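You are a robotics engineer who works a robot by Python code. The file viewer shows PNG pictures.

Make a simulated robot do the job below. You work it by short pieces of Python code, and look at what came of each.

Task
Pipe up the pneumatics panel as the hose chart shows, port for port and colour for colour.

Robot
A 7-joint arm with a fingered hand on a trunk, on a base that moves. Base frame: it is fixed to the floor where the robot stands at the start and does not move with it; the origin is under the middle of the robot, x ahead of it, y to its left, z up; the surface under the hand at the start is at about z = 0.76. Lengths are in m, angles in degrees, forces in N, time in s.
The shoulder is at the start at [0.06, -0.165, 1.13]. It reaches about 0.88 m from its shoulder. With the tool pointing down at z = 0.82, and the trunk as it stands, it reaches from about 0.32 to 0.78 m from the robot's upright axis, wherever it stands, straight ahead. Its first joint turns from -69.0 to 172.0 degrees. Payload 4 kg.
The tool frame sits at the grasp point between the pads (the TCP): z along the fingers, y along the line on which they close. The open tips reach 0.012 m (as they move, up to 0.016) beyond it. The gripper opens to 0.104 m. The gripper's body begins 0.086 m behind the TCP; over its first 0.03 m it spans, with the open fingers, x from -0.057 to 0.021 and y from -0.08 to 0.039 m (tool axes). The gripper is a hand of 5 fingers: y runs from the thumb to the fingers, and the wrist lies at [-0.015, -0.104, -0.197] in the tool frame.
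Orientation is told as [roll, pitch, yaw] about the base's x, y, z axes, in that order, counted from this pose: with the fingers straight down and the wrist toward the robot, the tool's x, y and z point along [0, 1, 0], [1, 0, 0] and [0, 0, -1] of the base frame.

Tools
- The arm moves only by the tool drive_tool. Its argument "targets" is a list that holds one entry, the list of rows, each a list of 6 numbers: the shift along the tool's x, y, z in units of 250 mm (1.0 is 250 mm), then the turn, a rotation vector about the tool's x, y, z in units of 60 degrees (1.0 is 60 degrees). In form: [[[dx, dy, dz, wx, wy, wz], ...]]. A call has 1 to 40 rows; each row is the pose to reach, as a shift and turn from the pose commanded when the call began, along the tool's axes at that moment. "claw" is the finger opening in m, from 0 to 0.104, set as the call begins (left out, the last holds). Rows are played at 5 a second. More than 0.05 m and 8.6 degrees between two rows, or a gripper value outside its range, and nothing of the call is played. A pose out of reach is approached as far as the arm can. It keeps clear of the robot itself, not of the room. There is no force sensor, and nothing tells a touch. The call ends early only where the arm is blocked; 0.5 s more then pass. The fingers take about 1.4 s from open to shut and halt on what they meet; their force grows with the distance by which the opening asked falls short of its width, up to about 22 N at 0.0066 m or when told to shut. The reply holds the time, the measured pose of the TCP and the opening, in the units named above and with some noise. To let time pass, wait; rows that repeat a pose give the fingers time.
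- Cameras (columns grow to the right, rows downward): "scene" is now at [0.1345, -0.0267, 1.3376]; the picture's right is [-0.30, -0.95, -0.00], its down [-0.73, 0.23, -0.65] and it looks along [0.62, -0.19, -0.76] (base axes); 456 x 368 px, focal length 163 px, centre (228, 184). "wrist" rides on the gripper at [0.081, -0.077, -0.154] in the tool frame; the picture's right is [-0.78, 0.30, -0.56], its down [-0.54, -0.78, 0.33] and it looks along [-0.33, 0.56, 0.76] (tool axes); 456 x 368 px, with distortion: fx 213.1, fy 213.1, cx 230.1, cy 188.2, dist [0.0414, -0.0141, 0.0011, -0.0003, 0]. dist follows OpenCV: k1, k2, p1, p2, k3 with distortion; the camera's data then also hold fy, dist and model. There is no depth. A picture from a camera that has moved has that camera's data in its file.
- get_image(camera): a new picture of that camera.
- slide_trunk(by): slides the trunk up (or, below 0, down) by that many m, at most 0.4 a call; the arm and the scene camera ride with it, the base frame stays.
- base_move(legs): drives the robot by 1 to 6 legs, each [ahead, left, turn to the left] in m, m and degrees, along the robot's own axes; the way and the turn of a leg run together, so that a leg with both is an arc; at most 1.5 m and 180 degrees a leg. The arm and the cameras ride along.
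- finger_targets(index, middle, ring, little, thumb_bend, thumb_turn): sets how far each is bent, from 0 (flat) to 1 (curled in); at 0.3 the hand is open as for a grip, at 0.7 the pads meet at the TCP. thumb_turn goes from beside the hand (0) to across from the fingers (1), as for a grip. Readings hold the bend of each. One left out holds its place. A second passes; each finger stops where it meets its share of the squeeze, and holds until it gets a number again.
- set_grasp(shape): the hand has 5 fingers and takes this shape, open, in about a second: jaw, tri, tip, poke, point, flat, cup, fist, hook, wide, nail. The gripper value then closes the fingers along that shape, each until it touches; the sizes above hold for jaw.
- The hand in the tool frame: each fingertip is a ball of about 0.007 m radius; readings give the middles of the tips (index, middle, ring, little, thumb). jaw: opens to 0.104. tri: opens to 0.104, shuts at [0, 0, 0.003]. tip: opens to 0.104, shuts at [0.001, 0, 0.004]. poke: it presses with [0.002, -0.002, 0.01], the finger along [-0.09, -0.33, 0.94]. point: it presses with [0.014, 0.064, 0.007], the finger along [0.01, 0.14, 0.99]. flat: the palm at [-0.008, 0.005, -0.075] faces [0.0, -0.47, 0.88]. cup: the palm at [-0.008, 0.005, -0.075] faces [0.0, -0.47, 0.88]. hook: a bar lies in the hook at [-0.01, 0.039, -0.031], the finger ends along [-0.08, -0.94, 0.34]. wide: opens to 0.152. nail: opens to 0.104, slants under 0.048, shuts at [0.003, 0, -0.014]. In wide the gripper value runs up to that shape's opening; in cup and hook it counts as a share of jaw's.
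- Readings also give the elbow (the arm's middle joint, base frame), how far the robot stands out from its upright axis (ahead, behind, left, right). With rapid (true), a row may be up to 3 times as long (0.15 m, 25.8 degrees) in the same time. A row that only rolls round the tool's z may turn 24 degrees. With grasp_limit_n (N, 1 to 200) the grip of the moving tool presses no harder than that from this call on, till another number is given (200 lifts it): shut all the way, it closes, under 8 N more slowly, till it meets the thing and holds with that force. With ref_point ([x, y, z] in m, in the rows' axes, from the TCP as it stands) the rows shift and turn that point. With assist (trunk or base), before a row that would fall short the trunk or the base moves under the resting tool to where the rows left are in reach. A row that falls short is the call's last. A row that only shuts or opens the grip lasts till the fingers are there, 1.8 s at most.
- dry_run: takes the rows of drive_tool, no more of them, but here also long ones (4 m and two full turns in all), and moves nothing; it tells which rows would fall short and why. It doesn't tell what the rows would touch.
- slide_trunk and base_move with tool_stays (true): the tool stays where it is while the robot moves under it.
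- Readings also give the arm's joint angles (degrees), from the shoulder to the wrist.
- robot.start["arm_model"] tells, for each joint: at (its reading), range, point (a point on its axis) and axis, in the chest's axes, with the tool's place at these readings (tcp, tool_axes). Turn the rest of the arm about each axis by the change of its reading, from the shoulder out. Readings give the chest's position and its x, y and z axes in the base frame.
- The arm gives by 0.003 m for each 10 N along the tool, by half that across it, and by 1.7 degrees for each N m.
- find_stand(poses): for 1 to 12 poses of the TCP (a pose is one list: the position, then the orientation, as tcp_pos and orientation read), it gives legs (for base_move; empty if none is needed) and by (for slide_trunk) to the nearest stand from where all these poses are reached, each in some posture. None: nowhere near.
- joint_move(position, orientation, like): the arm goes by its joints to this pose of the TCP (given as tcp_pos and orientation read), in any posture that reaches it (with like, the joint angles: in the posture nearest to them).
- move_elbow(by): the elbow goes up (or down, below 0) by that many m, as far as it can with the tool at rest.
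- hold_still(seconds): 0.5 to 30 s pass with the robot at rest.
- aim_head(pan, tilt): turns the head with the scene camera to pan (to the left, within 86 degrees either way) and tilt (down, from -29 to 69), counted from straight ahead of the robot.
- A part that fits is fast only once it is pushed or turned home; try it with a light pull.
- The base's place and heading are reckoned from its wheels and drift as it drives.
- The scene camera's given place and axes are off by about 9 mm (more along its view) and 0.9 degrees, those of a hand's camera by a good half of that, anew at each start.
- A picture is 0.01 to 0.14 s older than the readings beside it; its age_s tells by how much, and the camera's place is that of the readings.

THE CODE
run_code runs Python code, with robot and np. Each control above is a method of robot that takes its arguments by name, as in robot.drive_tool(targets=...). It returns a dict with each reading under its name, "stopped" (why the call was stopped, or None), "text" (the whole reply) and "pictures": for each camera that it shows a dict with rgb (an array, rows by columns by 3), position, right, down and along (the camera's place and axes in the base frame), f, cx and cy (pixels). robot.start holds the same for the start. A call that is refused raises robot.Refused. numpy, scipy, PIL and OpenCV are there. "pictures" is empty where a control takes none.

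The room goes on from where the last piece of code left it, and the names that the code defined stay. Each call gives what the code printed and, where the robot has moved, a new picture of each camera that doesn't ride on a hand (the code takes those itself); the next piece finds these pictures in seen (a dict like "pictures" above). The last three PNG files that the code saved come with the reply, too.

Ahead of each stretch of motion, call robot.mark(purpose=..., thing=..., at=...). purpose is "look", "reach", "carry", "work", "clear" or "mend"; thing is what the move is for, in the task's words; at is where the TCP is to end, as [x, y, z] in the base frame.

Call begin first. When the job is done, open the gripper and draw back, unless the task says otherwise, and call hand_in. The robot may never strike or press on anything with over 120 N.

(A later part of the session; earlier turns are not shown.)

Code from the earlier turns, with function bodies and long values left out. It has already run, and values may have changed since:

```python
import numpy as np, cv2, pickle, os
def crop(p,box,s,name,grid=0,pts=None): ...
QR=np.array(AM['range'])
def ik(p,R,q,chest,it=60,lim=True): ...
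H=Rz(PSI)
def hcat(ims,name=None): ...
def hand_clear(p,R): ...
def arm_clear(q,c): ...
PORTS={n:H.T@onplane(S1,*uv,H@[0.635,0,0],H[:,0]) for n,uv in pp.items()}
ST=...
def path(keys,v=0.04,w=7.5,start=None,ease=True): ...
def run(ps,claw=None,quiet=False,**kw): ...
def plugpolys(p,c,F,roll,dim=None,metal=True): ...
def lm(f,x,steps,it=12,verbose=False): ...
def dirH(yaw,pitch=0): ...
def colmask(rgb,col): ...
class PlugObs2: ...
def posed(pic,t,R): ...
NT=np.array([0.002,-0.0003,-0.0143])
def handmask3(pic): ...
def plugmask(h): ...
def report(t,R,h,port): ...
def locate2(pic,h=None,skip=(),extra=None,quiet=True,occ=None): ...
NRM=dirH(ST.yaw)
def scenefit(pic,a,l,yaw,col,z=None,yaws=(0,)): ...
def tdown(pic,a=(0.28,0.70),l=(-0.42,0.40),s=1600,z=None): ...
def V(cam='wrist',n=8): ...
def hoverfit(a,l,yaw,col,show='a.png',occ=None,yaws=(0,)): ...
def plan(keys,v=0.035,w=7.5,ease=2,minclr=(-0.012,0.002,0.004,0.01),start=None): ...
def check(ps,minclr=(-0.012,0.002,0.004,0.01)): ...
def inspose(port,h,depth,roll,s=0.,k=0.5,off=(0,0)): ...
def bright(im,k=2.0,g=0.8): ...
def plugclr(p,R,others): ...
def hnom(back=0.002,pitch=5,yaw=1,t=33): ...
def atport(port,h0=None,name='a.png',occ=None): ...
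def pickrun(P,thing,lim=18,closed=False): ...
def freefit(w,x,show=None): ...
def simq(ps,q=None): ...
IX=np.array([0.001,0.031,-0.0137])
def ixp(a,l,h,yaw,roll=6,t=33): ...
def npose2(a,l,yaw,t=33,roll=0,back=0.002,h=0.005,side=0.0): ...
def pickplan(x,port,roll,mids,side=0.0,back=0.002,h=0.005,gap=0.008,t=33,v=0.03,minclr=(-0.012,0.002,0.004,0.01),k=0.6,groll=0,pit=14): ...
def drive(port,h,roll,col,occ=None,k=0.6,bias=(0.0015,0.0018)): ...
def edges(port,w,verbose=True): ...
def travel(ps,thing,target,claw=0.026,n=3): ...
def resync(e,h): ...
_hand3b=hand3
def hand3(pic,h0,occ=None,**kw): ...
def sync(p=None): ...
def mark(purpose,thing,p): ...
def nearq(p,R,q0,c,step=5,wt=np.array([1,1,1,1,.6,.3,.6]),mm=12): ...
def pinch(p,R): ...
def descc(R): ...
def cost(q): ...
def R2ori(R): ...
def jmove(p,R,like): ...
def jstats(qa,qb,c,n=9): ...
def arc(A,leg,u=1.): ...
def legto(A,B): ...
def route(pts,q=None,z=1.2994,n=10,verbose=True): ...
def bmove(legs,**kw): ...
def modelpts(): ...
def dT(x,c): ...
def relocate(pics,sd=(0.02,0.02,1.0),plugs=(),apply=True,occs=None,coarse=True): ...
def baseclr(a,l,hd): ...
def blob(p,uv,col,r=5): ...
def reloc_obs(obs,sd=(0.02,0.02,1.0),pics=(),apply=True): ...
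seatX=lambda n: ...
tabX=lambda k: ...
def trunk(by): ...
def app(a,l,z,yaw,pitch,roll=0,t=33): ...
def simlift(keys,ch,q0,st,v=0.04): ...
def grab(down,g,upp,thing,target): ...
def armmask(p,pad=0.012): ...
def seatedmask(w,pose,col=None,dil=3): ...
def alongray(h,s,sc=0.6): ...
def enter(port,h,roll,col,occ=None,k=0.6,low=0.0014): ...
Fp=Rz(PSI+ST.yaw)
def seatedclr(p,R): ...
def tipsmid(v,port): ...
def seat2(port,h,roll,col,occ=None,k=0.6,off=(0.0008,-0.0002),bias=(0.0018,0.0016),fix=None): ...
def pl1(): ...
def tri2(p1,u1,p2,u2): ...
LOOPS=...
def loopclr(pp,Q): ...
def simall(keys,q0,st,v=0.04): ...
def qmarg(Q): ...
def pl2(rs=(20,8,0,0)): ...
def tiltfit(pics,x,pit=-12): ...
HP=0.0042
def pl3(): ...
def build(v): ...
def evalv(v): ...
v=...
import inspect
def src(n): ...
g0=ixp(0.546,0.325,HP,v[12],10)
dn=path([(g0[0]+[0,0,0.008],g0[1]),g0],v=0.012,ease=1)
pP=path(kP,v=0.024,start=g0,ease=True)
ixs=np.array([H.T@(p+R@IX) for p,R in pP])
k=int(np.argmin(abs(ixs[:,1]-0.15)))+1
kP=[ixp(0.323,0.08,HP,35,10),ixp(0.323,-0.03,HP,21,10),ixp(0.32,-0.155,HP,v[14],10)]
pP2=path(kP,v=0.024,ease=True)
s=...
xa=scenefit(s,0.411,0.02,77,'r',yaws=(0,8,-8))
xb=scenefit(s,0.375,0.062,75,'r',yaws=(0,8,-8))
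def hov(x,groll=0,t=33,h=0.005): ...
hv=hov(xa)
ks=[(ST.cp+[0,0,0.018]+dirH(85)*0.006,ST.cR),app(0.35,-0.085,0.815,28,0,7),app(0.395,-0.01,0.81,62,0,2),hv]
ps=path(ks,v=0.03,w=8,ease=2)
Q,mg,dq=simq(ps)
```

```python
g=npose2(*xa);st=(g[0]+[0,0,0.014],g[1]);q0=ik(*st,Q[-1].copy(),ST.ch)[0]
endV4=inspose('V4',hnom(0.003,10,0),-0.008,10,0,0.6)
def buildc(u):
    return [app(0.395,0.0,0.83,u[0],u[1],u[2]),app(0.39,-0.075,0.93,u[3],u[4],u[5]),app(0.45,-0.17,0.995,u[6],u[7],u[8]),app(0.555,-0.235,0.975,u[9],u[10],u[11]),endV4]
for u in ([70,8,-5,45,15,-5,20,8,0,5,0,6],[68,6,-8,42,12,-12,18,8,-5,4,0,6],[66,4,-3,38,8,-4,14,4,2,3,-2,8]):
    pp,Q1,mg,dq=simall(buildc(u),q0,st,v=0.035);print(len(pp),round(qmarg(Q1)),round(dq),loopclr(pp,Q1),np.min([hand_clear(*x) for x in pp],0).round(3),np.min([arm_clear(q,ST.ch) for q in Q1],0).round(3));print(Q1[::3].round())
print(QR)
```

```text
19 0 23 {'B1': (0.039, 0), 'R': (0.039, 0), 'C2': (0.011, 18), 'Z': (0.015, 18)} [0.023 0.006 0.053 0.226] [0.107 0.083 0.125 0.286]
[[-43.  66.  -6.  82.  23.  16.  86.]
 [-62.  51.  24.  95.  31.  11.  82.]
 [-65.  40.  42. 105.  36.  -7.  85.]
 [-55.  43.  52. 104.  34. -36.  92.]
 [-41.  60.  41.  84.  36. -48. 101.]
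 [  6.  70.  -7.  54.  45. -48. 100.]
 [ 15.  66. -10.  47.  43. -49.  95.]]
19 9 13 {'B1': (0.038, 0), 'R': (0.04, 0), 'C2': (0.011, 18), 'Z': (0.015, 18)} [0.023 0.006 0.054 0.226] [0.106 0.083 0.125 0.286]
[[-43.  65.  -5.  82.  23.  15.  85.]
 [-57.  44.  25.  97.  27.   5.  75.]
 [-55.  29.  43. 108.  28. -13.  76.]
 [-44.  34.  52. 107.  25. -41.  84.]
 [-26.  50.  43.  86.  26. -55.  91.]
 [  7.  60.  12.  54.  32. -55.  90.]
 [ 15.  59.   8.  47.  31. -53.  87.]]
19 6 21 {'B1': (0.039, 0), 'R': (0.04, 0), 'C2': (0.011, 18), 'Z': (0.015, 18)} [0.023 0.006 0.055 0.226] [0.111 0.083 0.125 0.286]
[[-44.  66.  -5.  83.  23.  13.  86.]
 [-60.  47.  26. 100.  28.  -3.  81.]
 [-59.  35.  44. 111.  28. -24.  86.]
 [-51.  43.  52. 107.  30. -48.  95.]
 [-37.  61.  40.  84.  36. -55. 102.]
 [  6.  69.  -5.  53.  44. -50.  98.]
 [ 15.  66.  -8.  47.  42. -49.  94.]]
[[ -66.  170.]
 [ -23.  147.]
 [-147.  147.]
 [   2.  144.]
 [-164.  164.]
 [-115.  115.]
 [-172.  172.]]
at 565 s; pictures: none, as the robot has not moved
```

```python
sync();ks=[(ST.cp+[0,0,0.017]+dirH(85)*0.006,ST.cR),app(0.355,-0.085,0.812,28,0,7),app(0.398,-0.012,0.806,62,0,2),hv]
ps=path(ks[:1],v=0.009,ease=False);ps+=path(ks[1:],v=0.03,w=8,ease=2,start=ps[-1]);check(ps)
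if ST.ok:
    mark('clear','red hose (its bend)',ks[0][0])
    travel(ps,'red plug for V4',g[0],claw=0.026,n=2)
    x=hoverfit(*xa,'r');w=ST.views['W%d'%ST.n];print(freefit(w,x));xb2=freefit(w,xb)
```

```text
rows 16 hand [0.008 0.149 0.162 0.391] [ 0 15  0 15] arm [0.113 0.261 0.217 0.502] [15 15 15 15] margin 12.0 q [-41.  69.  -9.  82.  22.  15.  88.] elbow [ 0.09 -0.1   1.19]
t 569.6 tcpH [0.4051 0.0239 0.779 ] err mm [-0.7  0.9  2.9] deg [ 0.15  0.28 -0.17] open 0.0267 q [-43.  69.  -8.  83.  24.  14.  86.] elbowH [ 0.109 -0.093  1.196] chest [0.0854, 0.3576, 1.2983] stopped None
   tips [0.002, 0.0194, -0.0131] [0.0022, -0.0205, -0.0152] arm clr [0.115 0.262 0.219 0.504]
hover fit [ 0.4088  0.0213 77.8522 -4.3347] rms 3.0
free [0.41   0.0214 0.7632] dz -2.7 yaw 78.5 pitch 0.6 roll 55 rms 3.0
(array([ 0.41  ,  0.0214, 78.535 ]), np.float64(-0.0026645557582685164))
free [0.3718 0.0565 0.7671] dz 1.2 yaw 75.8 pitch -0.2 roll 1 rms 2.4
at 570 s; pictures: scene, a.png
```

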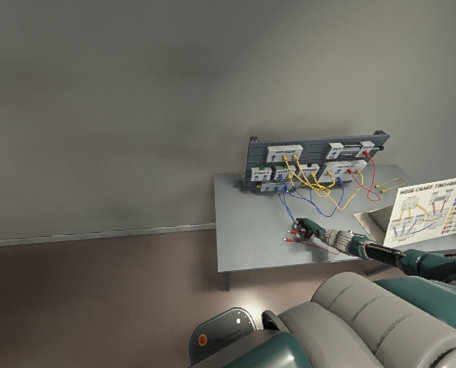

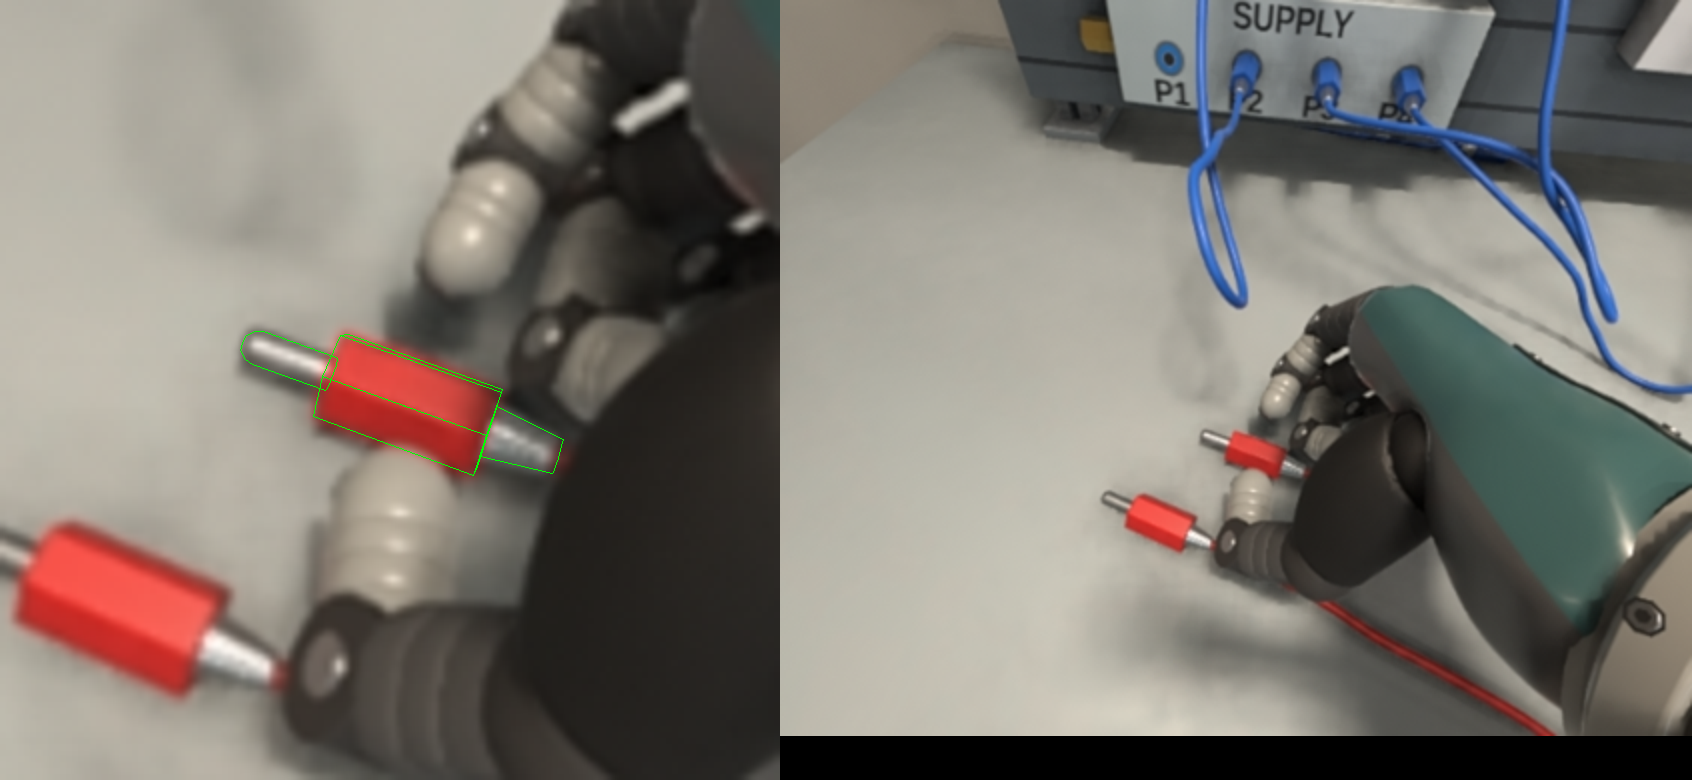

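```python
def buildc2(u):
    return [app(0.402,0.0,0.83,u[0],u[1],u[2]),app(0.405,-0.075,0.935,u[3],u[4],u[5]),app(0.46,-0.17,0.998,u[6],u[7],u[8]),app(0.555,-0.232,0.975,u[9],u[10],u[11])]
P=pickplan(x,'V4',10,buildc2([67,6,-8,42,12,-12,18,8,-5,4,0,6]),h=0.0047,v=0.035,pit=11)
print(plugclr(*P['g'],[xb2[0]]))
Q1,mg,dq=simq(P['down']+P['up']+P['carry']);print(qmarg(Q1),dq,loopclr(P['down']+P['up']+P['carry'],Q1))
if ST.ok and pickrun(P,'red plug to V4'):
    w=V();crop(w,(0,0,456,368),2,'a.png')
```

```text
rows 22 hand [-0.002  0.006  0.058  0.225] [ 1 21 16 21] arm [0.089 0.082 0.125 0.285] [ 1 21 21 21] margin 10.0 q [ 14.  60.   7.  48.  32. -54.  87.] elbow [ 0.21 -0.04  1.14]
[(22, np.float64(0.6))]
9.67724019158134 12.906540498475497 {'B1': (0.035, 0), 'R': (0.036, 2), 'C2': (0.011, 24), 'Z': (0.015, 24)}
closed to 0.0101
lifted 0.0084
t 578.0 tcpH [ 0.6131 -0.2397  0.9182] err mm [ 1.  -0.  -1.2] deg [-0.2 -0.   0.1] open 0.0057 q [ 13.  62.   2.  48.  36. -52.  90.] elbowH [ 0.226 -0.037  1.148] chest [0.0861, 0.3573, 1.2992] stopped None
   tips [0.0033, 0.0089, -0.0133] [0.003, -0.0135, -0.0141] arm clr [0.281 0.082 0.127 0.285]
at 578 s; pictures: scene, a.png
```

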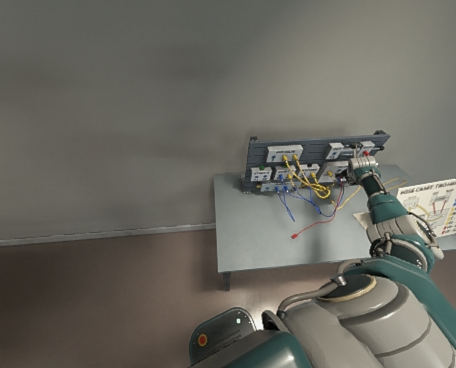

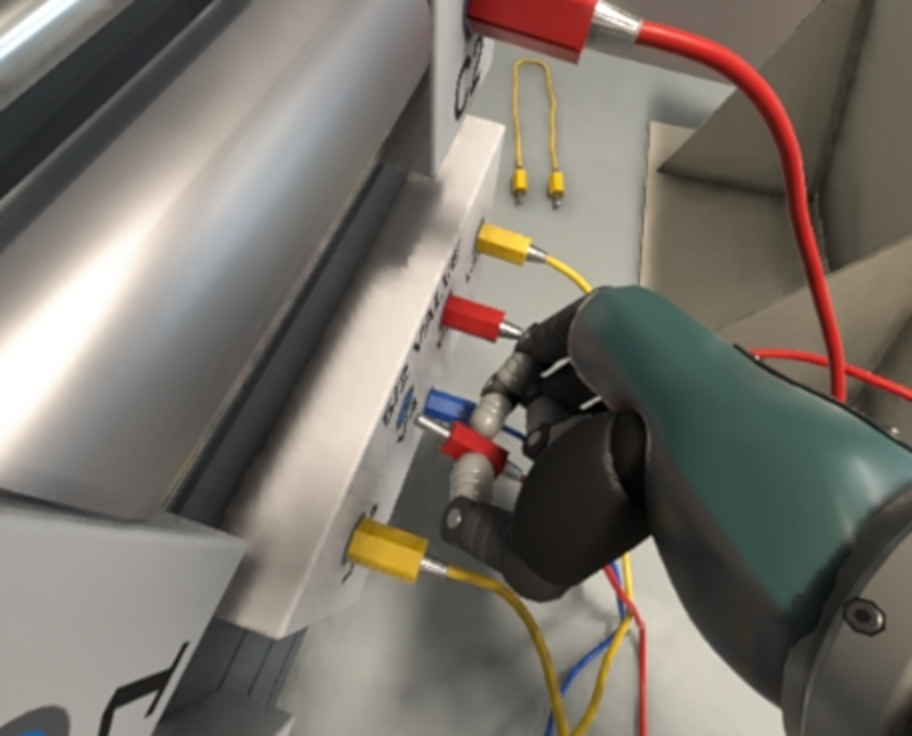

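```python
h=atport('V4');print(tipsmid(ST.w,'V4'));print(h['x'],ST.w['r']['fingertips'],ST.w['r']['opening'])
crop(ST.w,(195,185,275,265),12,'b.png')
print([ (k,v_['r']['opening'],v_['r']['fingertips'][0],v_['r']['fingertips'][4]) for k,v_ in list(ST.views.items())[-30:] if k[0]=='W' and 'r' in v_])
```

```text
in hand: c mm [ 2.5  0.  -4.9] yaw,pitch,roll [-2.9 21.  -3. ] ray shift 1.9 rms 3.4 tip [30.2  0.6  5.4] px [207.2 208.1]
loc {'V4': 0.1} camdata-loc [-1.9 -0.1 -0.3]
tip-port (in,left,up) mm [-5.2  1.9 -1.1] yaw,pitch [-5.3 15.8]
(array([-34.5,   3.7,  -3.9]), 'hand yaw,pitch,roll', array([ 0.9, -4.2,  9.9]))
[ 0.0025  0.     -0.0049 -2.923  21.0435 -3.0218] [[0.0033, 0.0089, -0.0133], [-0.009, -0.0022, -0.0595], [-0.0249, -0.0038, -0.0657], [-0.0363, -0.0045, -0.0698], [0.003, -0.0135, -0.0141]] 0.0057
[('W209', 0.0072, [0.0033, 0.0104, -0.0135], [0.0036, -0.0134, -0.0148]), ('W210', 0.0072, [0.0033, 0.0104, -0.0135], [0.0036, -0.0134, -0.0148]), ('W211', 0.0072, [0.0036, 0.0095, -0.0143], [0.0036, -0.0134, -0.0148]), ('W212', 0.0076, [0.0035, 0.0106, -0.0137], [0.0018, -0.0125, -0.0154]), ('W213', 0.0082, [0.0035, 0.0106, -0.0137], [0.0043, -0.0135, -0.0148]), ('W215', 0.0258, [0.0029, 0.0213, -0.0126], [0.0022, -0.0214, -0.0148]), ('W217', 0.007, [0.0026, 0.0091, -0.0123], [0.0031, -0.0148, -0.0158]), ('W218', 0.0226, [0.0022, 0.0185, -0.0145], [0.0021, -0.0193, -0.0145]), ('W219', 0.007, [0.0034, 0.0102, -0.0132], [0.003, -0.0145, -0.0151]), ('W221', 0.0067, [0.0034, 0.0102, -0.0132], [0.003, -0.0145, -0.0151]), ('W222', 0.0073, [0.0035, 0.0102, -0.0137], [0.0012, -0.0136, -0.0153]), ('W223', 0.0069, [0.0034, 0.0107, -0.0134], [0.0012, -0.0136, -0.0153]), ('W224', 0.0077, [0.0034, 0.0107, -0.0134], [0.0017, -0.0119, -0.0164]), ('W225', 0.0081, [0.0039, 0.0114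, -0.0131], [0.0026, -0.013, -0.0148]), ('W228', 0.0081, [0.0039, 0.0114, -0.0131], [0.0026, -0.013, -0.0148]), ('W229', 0.0163, [0.004, 0.0156, -0.013], [0.0029, -0.0167, -0.0155]), ('W230', 0.0487, [0.0009, 0.0307, -0.0136], [0.0006, -0.0323, -0.014]), ('W233', 0.0479, [0.0009, 0.0307, -0.0136], [0.0006, -0.0323, -0.014]), ('W235', 0.0486, [0.0009, 0.0307, -0.0136], [0.0006, -0.0323, -0.014]), ('W236', 0.0267, [0.002, 0.0194, -0.0131], [0.0022, -0.0205, -0.0152]), ('W237', 0.0057, [0.0033, 0.0089, -0.0133], [0.003, -0.0135, -0.0141]), ('W238', 0.0057, [0.0033, 0.0089, -0.0133], [0.003, -0.0135, -0.0141])]
at 578 s; pictures: a.png, b.png
```

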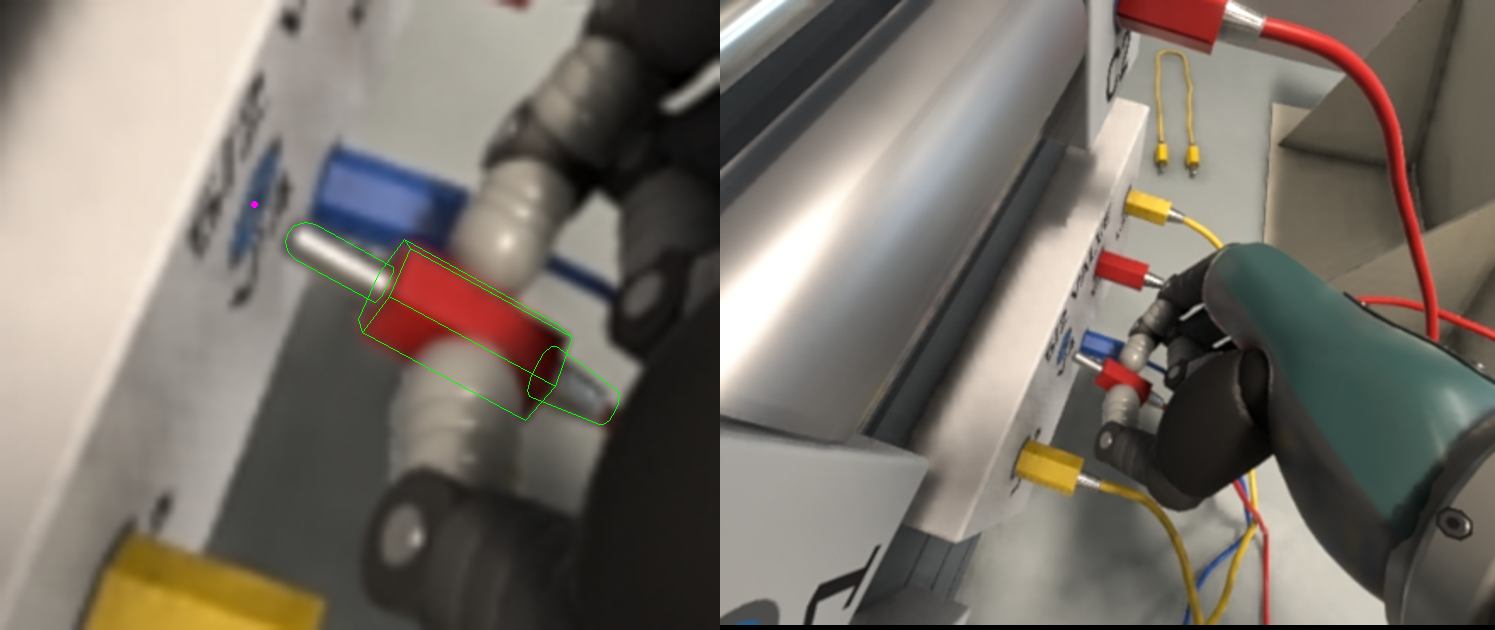

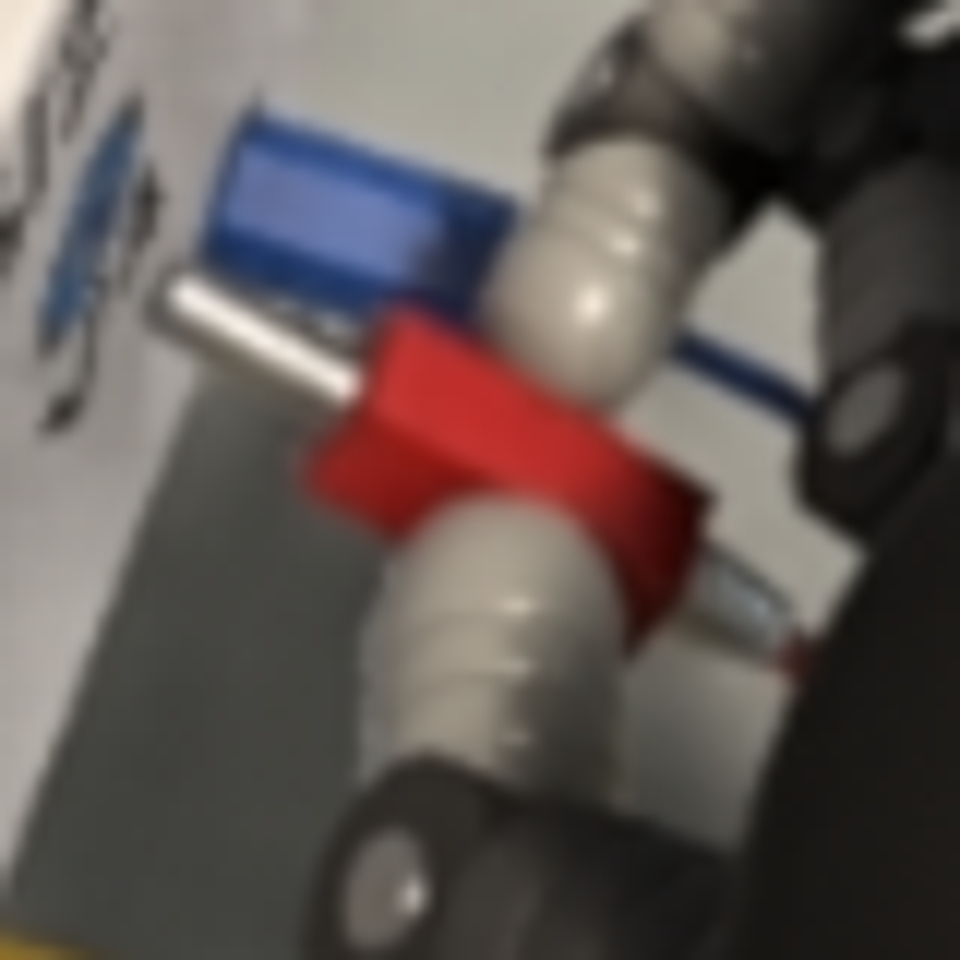

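```python
src('hand3');src('inspose');src('entrylook');src('seatlook');src('wiggle');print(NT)
w=ST.w
oc=seatedmask(w,w['pose'] if 'pose' in w else (ST.cp,ST.cR),'r')
for up0,sd in((-0.004,0.003),(-0.0045,0.001),(-0.002,0.001)):
    hh=hand3(w,h,upsd=sd,up0=up0)
```

```text
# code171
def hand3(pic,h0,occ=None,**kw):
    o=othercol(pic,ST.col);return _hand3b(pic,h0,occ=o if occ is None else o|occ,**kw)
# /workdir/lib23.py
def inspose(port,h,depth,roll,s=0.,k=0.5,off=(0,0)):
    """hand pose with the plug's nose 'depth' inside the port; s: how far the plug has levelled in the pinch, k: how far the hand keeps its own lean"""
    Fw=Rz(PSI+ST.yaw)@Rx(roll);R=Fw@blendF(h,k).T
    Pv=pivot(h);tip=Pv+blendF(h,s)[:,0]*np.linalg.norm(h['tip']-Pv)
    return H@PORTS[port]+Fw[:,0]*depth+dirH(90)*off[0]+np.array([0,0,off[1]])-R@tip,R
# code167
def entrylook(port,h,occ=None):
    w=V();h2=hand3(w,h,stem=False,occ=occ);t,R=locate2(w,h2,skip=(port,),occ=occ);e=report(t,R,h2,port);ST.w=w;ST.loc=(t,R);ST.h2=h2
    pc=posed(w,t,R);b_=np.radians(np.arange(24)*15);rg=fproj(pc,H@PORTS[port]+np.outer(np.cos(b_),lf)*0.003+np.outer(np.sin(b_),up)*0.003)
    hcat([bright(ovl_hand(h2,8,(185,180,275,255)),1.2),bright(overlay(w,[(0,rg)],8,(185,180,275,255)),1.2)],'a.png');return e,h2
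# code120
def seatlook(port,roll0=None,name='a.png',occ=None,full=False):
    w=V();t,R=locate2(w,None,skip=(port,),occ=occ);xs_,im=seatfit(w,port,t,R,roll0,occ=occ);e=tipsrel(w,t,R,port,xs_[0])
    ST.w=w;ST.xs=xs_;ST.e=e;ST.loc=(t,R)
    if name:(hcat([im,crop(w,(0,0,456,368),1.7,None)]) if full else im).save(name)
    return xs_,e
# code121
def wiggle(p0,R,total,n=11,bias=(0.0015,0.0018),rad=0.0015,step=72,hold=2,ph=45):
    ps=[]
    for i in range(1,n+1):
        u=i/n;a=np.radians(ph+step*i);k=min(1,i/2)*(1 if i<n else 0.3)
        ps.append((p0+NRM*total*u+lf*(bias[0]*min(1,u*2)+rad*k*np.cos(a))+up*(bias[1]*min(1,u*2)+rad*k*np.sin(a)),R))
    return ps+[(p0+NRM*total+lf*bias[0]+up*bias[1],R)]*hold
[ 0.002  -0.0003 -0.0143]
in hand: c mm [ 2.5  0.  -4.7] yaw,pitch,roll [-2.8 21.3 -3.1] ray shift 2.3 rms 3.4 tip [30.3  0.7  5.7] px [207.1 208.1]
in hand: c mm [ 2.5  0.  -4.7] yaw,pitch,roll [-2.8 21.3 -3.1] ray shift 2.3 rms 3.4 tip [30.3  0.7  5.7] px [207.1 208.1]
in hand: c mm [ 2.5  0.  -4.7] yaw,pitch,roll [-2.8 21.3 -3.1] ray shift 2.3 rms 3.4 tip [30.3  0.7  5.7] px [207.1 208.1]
at 578 s; pictures: none, as the robot has not moved
```

```python
h=hh
for d,s_,k in((-0.004,0,0.6),(0.0045,0,0.6),(0.0151,1,1)):
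    e_=inspose('V4',h,d,9,s_,k);print(descc(e_[1]),seatedclr(*e_),hand_clear(*e_).round(3))
ps=plan([inspose('V4',h,-0.0035,9,0,0.6,off=(0.0002,-0.0006))],v=0.004,w=3)
if ST.ok:
    run(ps);h=atport('V4',h);print(tipsmid(ST.w,'V4'))
```

```text
[ 3. -8.  9.] {'V2': (7, 5.3), 'V14': (8, 12.6)} [0.167 0.003 0.096 0.21 ]
[ 3. -8.  9.] {'V2': (1, 4.8), 'V14': (8, 12.6)} [0.167 0.002 0.103 0.202]
[ 1. -0.  9.] {'V2': (6, 2.7), 'V14': (8, 14.8)} [0.17  0.001 0.105 0.216]
rows 2 hand [0.165 0.003 0.097 0.21 ] [0 0 0 1] arm [0.283 0.069 0.128 0.271] [0 1 0 1] margin 41.0 q [ 21.  61.  -2.  43.  35. -54.  84.] elbow [ 0.23 -0.04  1.15]
t 578.8 tcpH [ 0.6166 -0.2398  0.9221] err mm [0.8 1.4 2.1] deg [0.14 0.06 0.21] open 0.0057 q [ 19.  62.  -1.  45.  35. -55.  85.] elbowH [ 0.24  -0.031  1.156] chest [0.0862, 0.3572, 1.2992] stopped None
   tips [0.0033, 0.0089, -0.0133] [0.003, -0.0135, -0.0141] arm clr [0.291 0.073 0.132 0.274]
in hand: c mm [ 3.2 -0.  -4.1] yaw,pitch,roll [ 0.5 27.4 -6.3] ray shift 0.9 rms 4.2 tip [29.6  2.1  9. ] px [207.1 207.7]
loc {'V4': 0.1} camdata-loc [-1.5 -0.9  0.1]
tip-port (in,left,up) mm [-3.8  2.5  5.5] yaw,pitch [-1.4 18.7]
(array([-33. ,   2.5,   0.8]), 'hand yaw,pitch,roll', array([ 2.7, -8. ,  9.4]))
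at 579 s; pictures: scene, a.png
```

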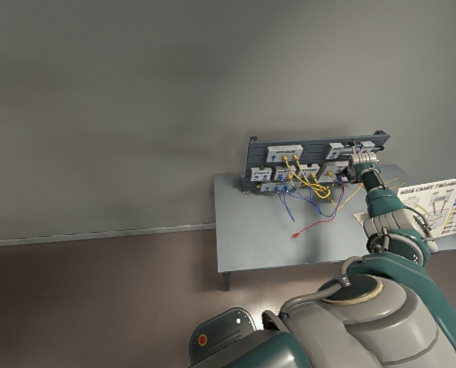

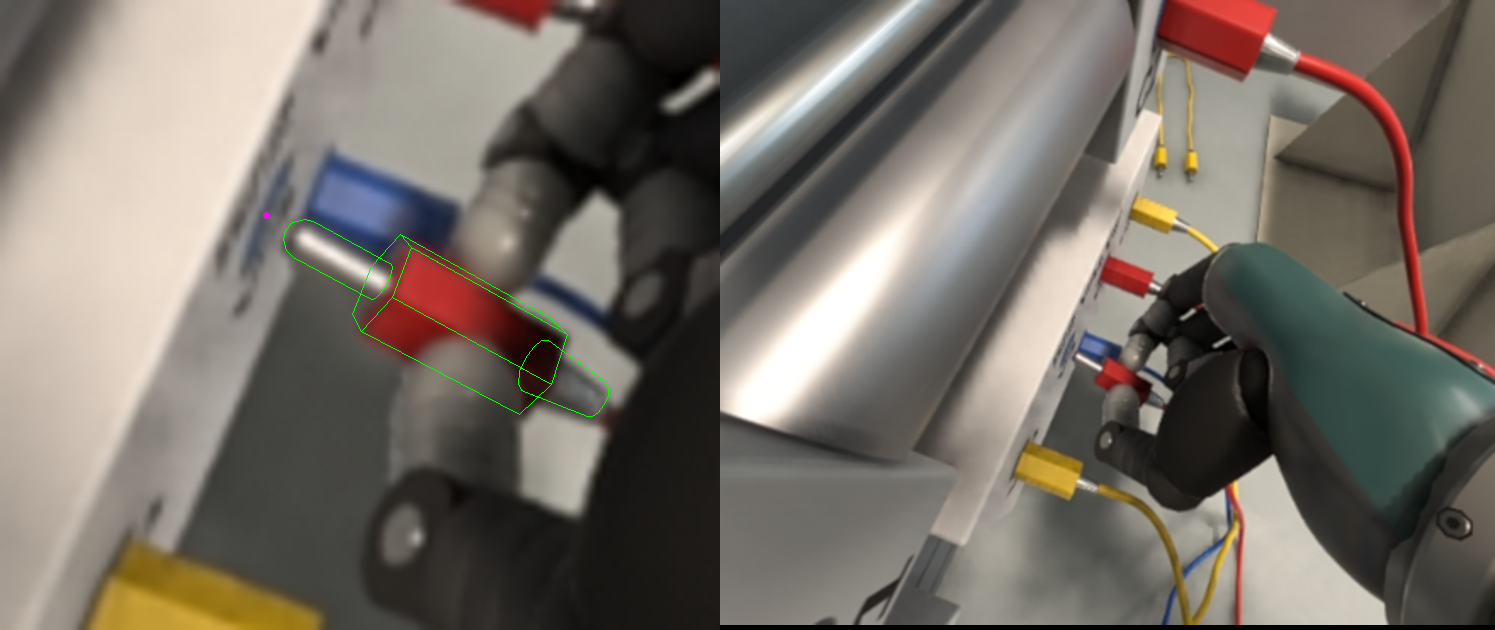

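```python
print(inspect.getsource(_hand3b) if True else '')
try: src('tiltfit')
except Exception as e: print(e)
print(ST.n)
ims=[bright(crop(ST.views[k],(198,195,268,250),12,None),b) for k,b in(('W238',1.2),('W%d'%ST.n,1.6))]
hcat(ims,'a.png')
```

```text
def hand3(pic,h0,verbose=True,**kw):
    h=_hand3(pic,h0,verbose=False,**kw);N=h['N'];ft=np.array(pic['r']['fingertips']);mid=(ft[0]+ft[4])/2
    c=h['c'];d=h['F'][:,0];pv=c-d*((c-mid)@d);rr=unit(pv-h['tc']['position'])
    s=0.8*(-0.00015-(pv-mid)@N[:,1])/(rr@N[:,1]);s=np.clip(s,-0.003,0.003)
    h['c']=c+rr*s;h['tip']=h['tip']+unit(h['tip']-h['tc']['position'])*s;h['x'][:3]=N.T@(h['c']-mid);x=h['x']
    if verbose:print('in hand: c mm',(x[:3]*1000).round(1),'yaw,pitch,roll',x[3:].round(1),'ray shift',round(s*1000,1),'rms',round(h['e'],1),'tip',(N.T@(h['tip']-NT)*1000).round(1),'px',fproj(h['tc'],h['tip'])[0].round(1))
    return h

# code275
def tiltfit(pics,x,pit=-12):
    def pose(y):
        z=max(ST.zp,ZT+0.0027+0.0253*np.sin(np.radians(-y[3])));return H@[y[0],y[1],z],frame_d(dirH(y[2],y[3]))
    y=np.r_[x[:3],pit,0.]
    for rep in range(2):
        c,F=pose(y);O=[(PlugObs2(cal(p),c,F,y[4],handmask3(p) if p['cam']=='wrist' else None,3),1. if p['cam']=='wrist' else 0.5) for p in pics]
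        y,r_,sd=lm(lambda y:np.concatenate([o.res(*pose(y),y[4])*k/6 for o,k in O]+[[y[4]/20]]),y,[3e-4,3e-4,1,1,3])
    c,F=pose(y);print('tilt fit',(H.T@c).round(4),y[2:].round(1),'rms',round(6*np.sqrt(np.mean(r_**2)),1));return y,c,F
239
at 579 s; pictures: a.png
```

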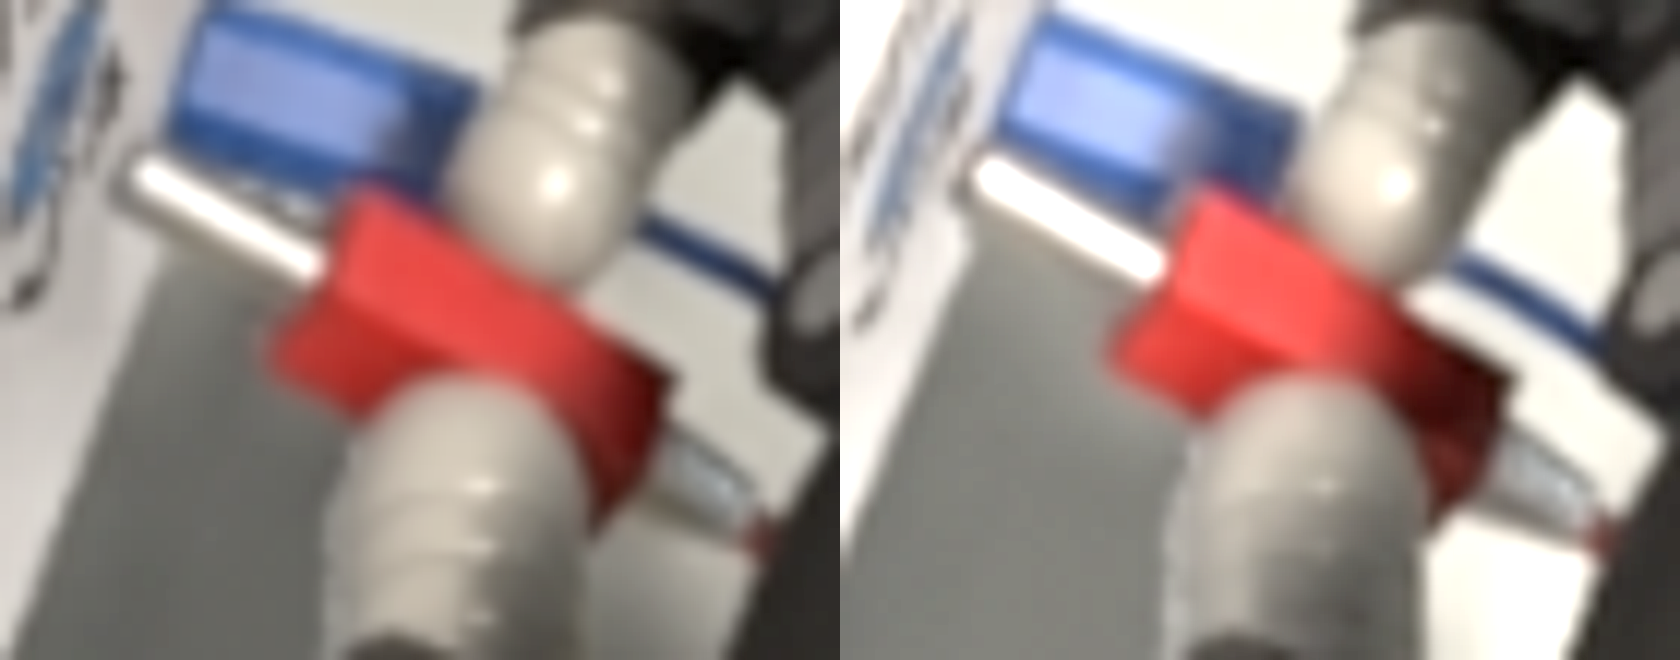

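```python
h=hh;ST.cp,ST.cR=locate2(ST.w,h)
ok=seat2('V4',h,9,'r',off=(0.0002,-0.0006),fix=True);print(ok)
```

```text
loc {'V4': 0.1} camdata-loc [-1.5 -0.9  0.1]
tip-port (in,left,up) mm [-3.6  1.7  1.9] yaw,pitch [-3.3 12.4]
rows 1 hand [0.166 0.003 0.097 0.21 ] [0 0 0 0] arm [0.287 0.07  0.131 0.271] [0 0 0 0] margin 41.0 q [ 21.  61.  -2.  43.  35. -55.  84.] elbow [ 0.23 -0.04  1.15]
loc {'V4': 0.1} camdata-loc [-2.1  0.1 -0.2]
tip-port (in,left,up) mm [-3.9 -0.8 -1.9] yaw,pitch [-3.9 11.8]
(array([-33.4,   0.4,  -2.7]), 'hand yaw,pitch,roll', array([ 2. , -8.7,  9. ]))
rows 6 hand [0.166 0.001 0.097 0.202] [0 4 0 4] arm [0.287 0.061 0.131 0.263] [4 4 0 4] margin 38.0 q [ 25.  60.  -3.  40.  33. -54.  83.] elbow [ 0.24 -0.03  1.15]
in hand: c mm [ 3.5 -0.  -2.2] yaw,pitch,roll [  4.1  32.4 -10.8] ray shift 0.3 rms 4.7 tip [27.8  4.  12.4] px [208.1 208.2]
loc {} camdata-loc [0. 0. 0.]
tip-port (in,left,up) mm [0.4 2.1 7.5] yaw,pitch [ 0.8 23.5]
(array([-28.4,   1.2,  -1.4]), 'hand yaw,pitch,roll', array([ 2.3, -8.4,  8.9])) cmd-loc [ 2.8  0.3 -0.7]
NOT ENTERED
False
at 581 s; pictures: scene, a.png
```

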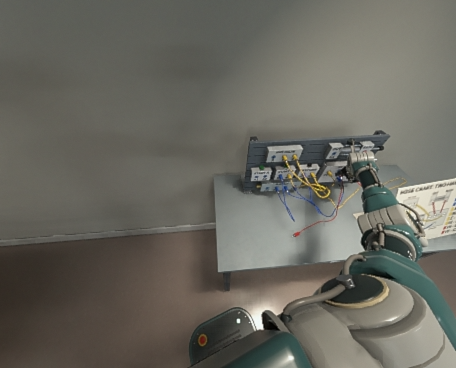

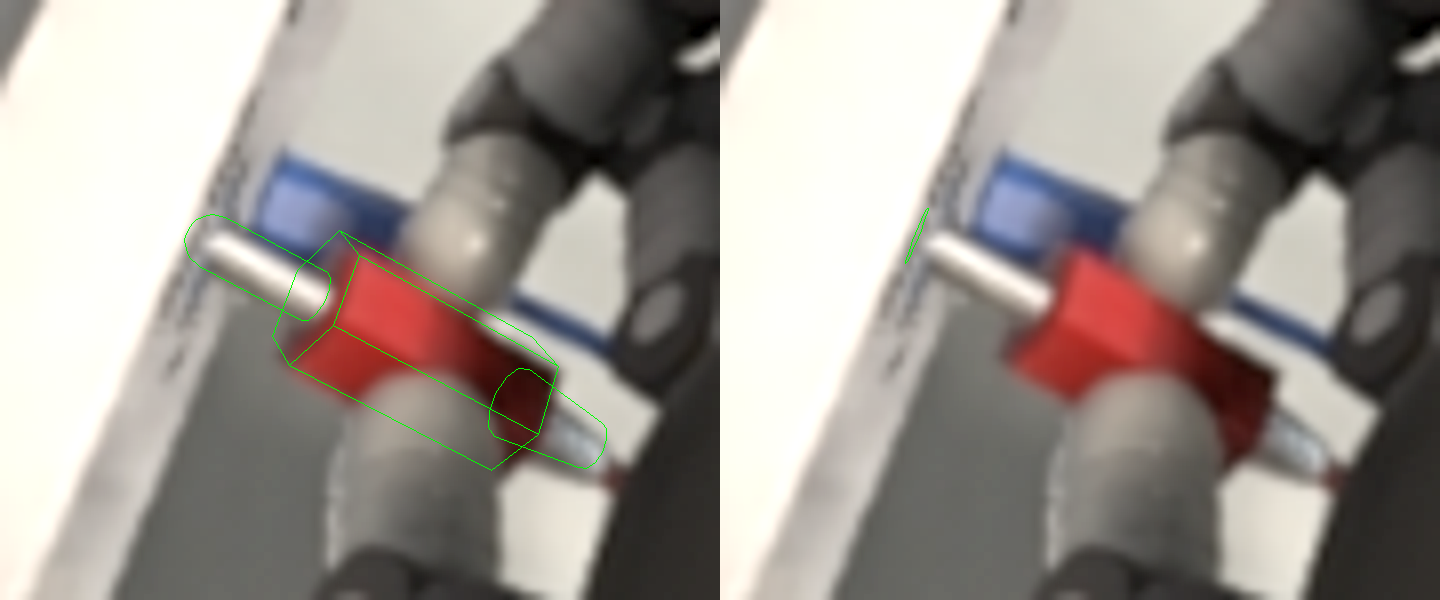

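```python
src('locate2');src('blob');src('reloc_obs')
for k in range(238,ST.n+1):
    w_=ST.views['W%d'%k]
    if 'pose' in w_:
        for pn in('V14','V2','V12'):edges(pn,w_)
crop(ST.w,(150,100,300,320),5,'a.png')
```

```text
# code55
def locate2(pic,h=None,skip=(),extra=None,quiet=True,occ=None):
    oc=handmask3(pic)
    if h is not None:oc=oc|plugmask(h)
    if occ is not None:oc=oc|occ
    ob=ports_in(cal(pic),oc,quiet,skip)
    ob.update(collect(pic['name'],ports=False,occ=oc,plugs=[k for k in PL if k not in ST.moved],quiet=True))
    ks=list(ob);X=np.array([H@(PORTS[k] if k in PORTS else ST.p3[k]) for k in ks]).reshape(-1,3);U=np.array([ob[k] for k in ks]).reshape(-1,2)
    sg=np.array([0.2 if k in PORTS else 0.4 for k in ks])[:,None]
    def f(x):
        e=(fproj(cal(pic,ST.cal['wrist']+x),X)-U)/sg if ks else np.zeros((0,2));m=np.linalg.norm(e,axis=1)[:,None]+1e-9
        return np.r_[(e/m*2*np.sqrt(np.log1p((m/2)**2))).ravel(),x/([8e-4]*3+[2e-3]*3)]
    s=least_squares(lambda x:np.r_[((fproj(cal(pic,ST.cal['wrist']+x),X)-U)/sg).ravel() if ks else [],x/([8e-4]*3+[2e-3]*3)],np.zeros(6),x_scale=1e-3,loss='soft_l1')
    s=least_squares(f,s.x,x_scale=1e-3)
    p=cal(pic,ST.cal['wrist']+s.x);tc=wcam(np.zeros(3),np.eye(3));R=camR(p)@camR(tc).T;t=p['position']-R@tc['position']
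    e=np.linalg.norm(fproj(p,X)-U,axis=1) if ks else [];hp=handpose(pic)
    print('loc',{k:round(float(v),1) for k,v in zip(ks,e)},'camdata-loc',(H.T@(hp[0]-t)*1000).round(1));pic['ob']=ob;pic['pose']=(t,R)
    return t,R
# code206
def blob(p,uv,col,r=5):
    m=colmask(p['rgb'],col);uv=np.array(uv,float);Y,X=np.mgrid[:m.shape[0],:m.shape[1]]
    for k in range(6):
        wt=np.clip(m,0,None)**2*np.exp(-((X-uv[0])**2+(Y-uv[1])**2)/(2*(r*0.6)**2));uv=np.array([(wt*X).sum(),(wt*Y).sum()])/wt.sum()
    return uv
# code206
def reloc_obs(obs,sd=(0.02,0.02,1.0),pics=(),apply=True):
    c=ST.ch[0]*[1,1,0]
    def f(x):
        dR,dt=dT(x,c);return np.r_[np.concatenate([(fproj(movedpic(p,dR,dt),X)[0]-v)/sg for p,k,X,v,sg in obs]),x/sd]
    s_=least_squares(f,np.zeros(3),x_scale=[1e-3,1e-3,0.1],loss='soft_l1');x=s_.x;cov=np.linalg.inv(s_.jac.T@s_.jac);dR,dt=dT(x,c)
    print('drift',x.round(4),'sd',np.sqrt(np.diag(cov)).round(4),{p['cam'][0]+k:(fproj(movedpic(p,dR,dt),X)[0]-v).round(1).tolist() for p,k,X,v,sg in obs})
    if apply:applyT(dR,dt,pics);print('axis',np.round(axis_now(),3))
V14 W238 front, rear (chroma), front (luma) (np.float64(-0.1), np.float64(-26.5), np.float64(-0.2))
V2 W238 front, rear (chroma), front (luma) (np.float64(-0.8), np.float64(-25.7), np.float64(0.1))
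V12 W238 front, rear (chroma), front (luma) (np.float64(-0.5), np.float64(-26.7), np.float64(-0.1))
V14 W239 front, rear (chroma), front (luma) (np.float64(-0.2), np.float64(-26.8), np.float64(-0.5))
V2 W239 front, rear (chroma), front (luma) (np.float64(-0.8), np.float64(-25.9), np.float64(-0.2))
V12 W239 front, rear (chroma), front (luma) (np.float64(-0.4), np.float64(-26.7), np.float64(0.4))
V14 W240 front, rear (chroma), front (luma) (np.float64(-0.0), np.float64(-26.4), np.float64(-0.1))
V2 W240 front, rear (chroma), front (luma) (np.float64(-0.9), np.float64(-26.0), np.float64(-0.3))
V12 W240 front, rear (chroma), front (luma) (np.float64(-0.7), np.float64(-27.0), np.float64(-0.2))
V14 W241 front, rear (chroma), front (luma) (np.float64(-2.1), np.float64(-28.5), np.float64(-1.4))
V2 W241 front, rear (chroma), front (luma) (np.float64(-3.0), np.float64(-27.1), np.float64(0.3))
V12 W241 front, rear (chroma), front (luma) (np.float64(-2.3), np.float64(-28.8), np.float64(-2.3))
at 581 s; pictures: a.png
```

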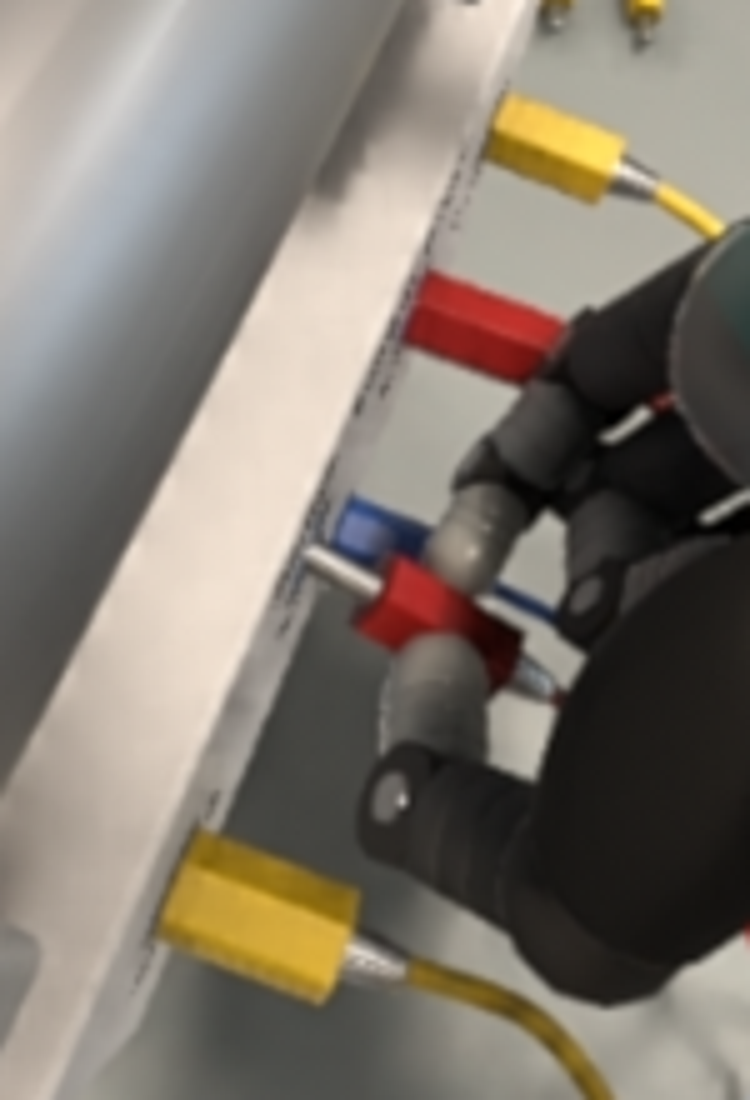

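```python
src('plugpolys');src('colmask');src('seatfit');src('posed');src('handpose')
```

```text
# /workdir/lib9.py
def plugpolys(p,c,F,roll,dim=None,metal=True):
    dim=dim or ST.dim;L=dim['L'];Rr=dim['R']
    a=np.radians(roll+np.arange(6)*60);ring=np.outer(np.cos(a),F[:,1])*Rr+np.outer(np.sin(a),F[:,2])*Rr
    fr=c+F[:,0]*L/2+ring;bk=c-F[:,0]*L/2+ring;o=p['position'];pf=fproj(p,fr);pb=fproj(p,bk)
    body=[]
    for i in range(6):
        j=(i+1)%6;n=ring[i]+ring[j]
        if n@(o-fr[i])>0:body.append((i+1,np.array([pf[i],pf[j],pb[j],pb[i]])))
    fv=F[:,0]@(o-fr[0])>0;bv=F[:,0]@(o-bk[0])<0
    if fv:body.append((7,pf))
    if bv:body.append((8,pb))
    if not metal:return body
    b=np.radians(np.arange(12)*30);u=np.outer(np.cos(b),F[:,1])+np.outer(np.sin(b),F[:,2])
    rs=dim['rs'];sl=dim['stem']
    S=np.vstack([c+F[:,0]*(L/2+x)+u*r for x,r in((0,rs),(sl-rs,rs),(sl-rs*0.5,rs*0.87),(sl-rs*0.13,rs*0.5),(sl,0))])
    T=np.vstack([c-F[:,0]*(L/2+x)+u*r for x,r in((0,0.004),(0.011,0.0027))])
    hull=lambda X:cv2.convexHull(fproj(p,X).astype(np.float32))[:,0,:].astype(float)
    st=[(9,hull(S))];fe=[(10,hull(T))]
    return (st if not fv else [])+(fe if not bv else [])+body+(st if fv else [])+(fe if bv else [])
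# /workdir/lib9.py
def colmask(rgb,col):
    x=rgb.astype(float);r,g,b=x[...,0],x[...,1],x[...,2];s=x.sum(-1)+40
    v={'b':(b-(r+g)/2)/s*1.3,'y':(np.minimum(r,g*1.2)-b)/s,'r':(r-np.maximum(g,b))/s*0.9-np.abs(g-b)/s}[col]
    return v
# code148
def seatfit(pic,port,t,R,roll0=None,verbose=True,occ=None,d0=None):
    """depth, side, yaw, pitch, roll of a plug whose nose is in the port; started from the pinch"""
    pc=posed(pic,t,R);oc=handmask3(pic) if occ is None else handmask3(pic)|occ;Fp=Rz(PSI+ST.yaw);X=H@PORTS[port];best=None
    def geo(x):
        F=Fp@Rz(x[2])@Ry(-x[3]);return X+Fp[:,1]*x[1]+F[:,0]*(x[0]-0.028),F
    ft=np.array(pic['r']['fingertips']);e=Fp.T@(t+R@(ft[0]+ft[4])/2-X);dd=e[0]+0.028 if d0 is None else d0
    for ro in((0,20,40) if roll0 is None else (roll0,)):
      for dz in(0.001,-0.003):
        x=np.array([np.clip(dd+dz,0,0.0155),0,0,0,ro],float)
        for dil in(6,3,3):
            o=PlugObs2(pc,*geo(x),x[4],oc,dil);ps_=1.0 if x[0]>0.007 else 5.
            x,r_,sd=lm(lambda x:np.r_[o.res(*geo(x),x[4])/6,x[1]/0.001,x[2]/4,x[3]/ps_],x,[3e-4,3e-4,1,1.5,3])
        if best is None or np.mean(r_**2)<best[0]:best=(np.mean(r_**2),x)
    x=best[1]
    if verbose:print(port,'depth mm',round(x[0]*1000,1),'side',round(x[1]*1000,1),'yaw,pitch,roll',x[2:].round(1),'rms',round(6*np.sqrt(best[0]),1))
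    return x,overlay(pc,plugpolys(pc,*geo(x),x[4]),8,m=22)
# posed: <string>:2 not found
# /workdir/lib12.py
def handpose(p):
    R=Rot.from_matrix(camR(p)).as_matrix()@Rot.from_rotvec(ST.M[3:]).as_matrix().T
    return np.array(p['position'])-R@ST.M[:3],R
at 581 s; pictures: none, as the robot has not moved
```

```python
ROLLS={}
def seatedloc(w,pose,h=None,names=None,verbose=True,sdp=0.003):
    """shift of the hand that makes the seated plugs fit"""
    t,R=pose;pc=posed(w,t,R);oc=handmask3(w)
    if h is not None:oc=oc|plugmask(h)
    ks=[]
    for n in (names or ST.seated):
        X=H@PORTS[n]-NRM*0.0132;z=(X-pc['position'])@pc['along']
        if not 0.04<z<0.33:continue
        P_=np.vstack([p for k,p in plugpolys(pc,X,Fp,0,metal=False)])
        if P_[:,0].min()<6 or P_[:,0].max()>450 or P_[:,1].min()<6 or P_[:,1].max()>362:continue
        m=np.zeros((368,456),np.uint8);cv2.fillPoly(m,[cv2.convexHull(np.round(P_).astype(np.int32))],1)
        if (oc&(m>0)).sum()>0.15*m.sum() or (colmask(w['rgb'],ST.seated[n])[m>0]>0.1).mean()<0.55:continue
        ks.append(n)
    if not ks:return np.zeros(3),[]
    Xs=[H@PORTS[n]-NRM*0.0132 for n in ks];d=np.zeros(3)
    for n,X in zip(ks,Xs):
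        if n not in ROLLS:
            best=None
            for ro in(0,20,40):
                o=PlugObs2(pc,X,Fp,ro,oc,4);y,r_,sd=lm(lambda y:np.r_[o.res(X+y[:3],Fp,y[3])/6,y[:3]/0.002],np.r_[0,0,0,ro],[3e-4]*3+[3])
                if best is None or np.mean(r_**2)<best[0]:best=(np.mean(r_**2),y[3])
            ROLLS[n]=best[1]
    for dil in(4,3):
        O=[PlugObs2(pc,X-H@d,Fp,ROLLS[n],oc,dil) for n,X in zip(ks,Xs)]
        d,r_,sd=lm(lambda d:np.concatenate([o.res(X-H@d,Fp,ROLLS[n])/20 for o,n,X in zip(O,ks,Xs)]+[d/sdp]),d,[3e-4]*3)
    if verbose:print(w['name'],'seated',ks,'shift',(d*1000).round(1),'rms',round(20*np.sqrt(np.mean(r_**2)),1))
    return H@d,ks
for k in range(238,ST.n+1):
    w_=ST.views['W%d'%k]
    seatedloc(w_,w_['pose'],hh)
print(ROLLS)
```

```text
W238 seated ['V12', 'V2', 'V14'] shift [0.4 0.7 0.6] rms 3.0
W239 seated ['V12', 'V2', 'V14'] shift [ 0.6  0.1 -0.5] rms 2.9
W240 seated ['V12', 'V2', 'V14'] shift [0.4 0.4 0.6] rms 3.2
W241 seated ['V12', 'V14'] shift [2.5 0.2 0. ] rms 3.0
{'V12': np.float64(39.202712370908365), 'V2': np.float64(3.435362691266261), 'V14': np.float64(-9.728757785573972)}
at 581 s; pictures: none, as the robot has not moved
```

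```python
_locate2_0=locate2
def locate2(pic,h=None,skip=(),extra=None,quiet=True,occ=None):
    t,R=_locate2_0(pic,h,skip,extra,quiet,occ)
    n=len([k for k in pic['ob'] if k in PORTS])
    d,ks=seatedloc(pic,(t,R),h)
    if ks:
        d=d-H@[0.0003,0.0002,0.0001];t=t+d*(1 if n==0 else 0.5 if n==1 else 0.3);pic['pose']=(t,R)
    return t,R
t,R=locate2(ST.w,hh,skip=('V4',));ST.loc=(t,R);h=dict(hh);h['tip']=hh['tip']-hh['F'][:,0]*0.0006;h['c']=hh['c']-hh['F'][:,0]*0.0006
e=report(t,R,h,'V4');print(Fp.T@(ST.cp-t)*1000)
h=resync(e,h);ST.h=h;report(ST.cp,ST.cR,h,'V4')
ok=drive('V4',h,9,'r',None,0.6,(0.0016,0.001));print(ok)
```

```text
loc {} camdata-loc [0. 0. 0.]
W241 seated ['V12', 'V14'] shift [2.5 0.2 0. ] rms 3.0
tip-port (in,left,up) mm [ 3.4 -0.1 -0.2] yaw,pitch [-3.5 12.1]
[ 0.5583  0.3787 -0.6471]
tip-port (in,left,up) mm [ 4.  -0.1 -0.1] yaw,pitch [-3.5 12.1]
rows 16 hand [0.169 0.001 0.099 0.206] [ 0  4  1 14] arm [0.278 0.062 0.126 0.265] [ 5 15  2 15] margin 39.0 q [ 23.  59.  -1.  41.  32. -48.  89.] elbow [ 0.24 -0.03  1.15]
loc {} camdata-loc [ 0.  0. -0.]
W242 seated ['V12', 'C2', 'V14'] shift [ 2.1  0.8 -0.4] rms 5.1
V4 depth mm 7.8 side 0.2 yaw,pitch,roll [ 1.4  1.5 66.8] rms 2.8
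tips rel plug centre (ahead,left,up) mm [ 2.  -1.   3.2]
overshoot 9.9
NOT HOME
False
at 585 s; pictures: scene, a.png
```

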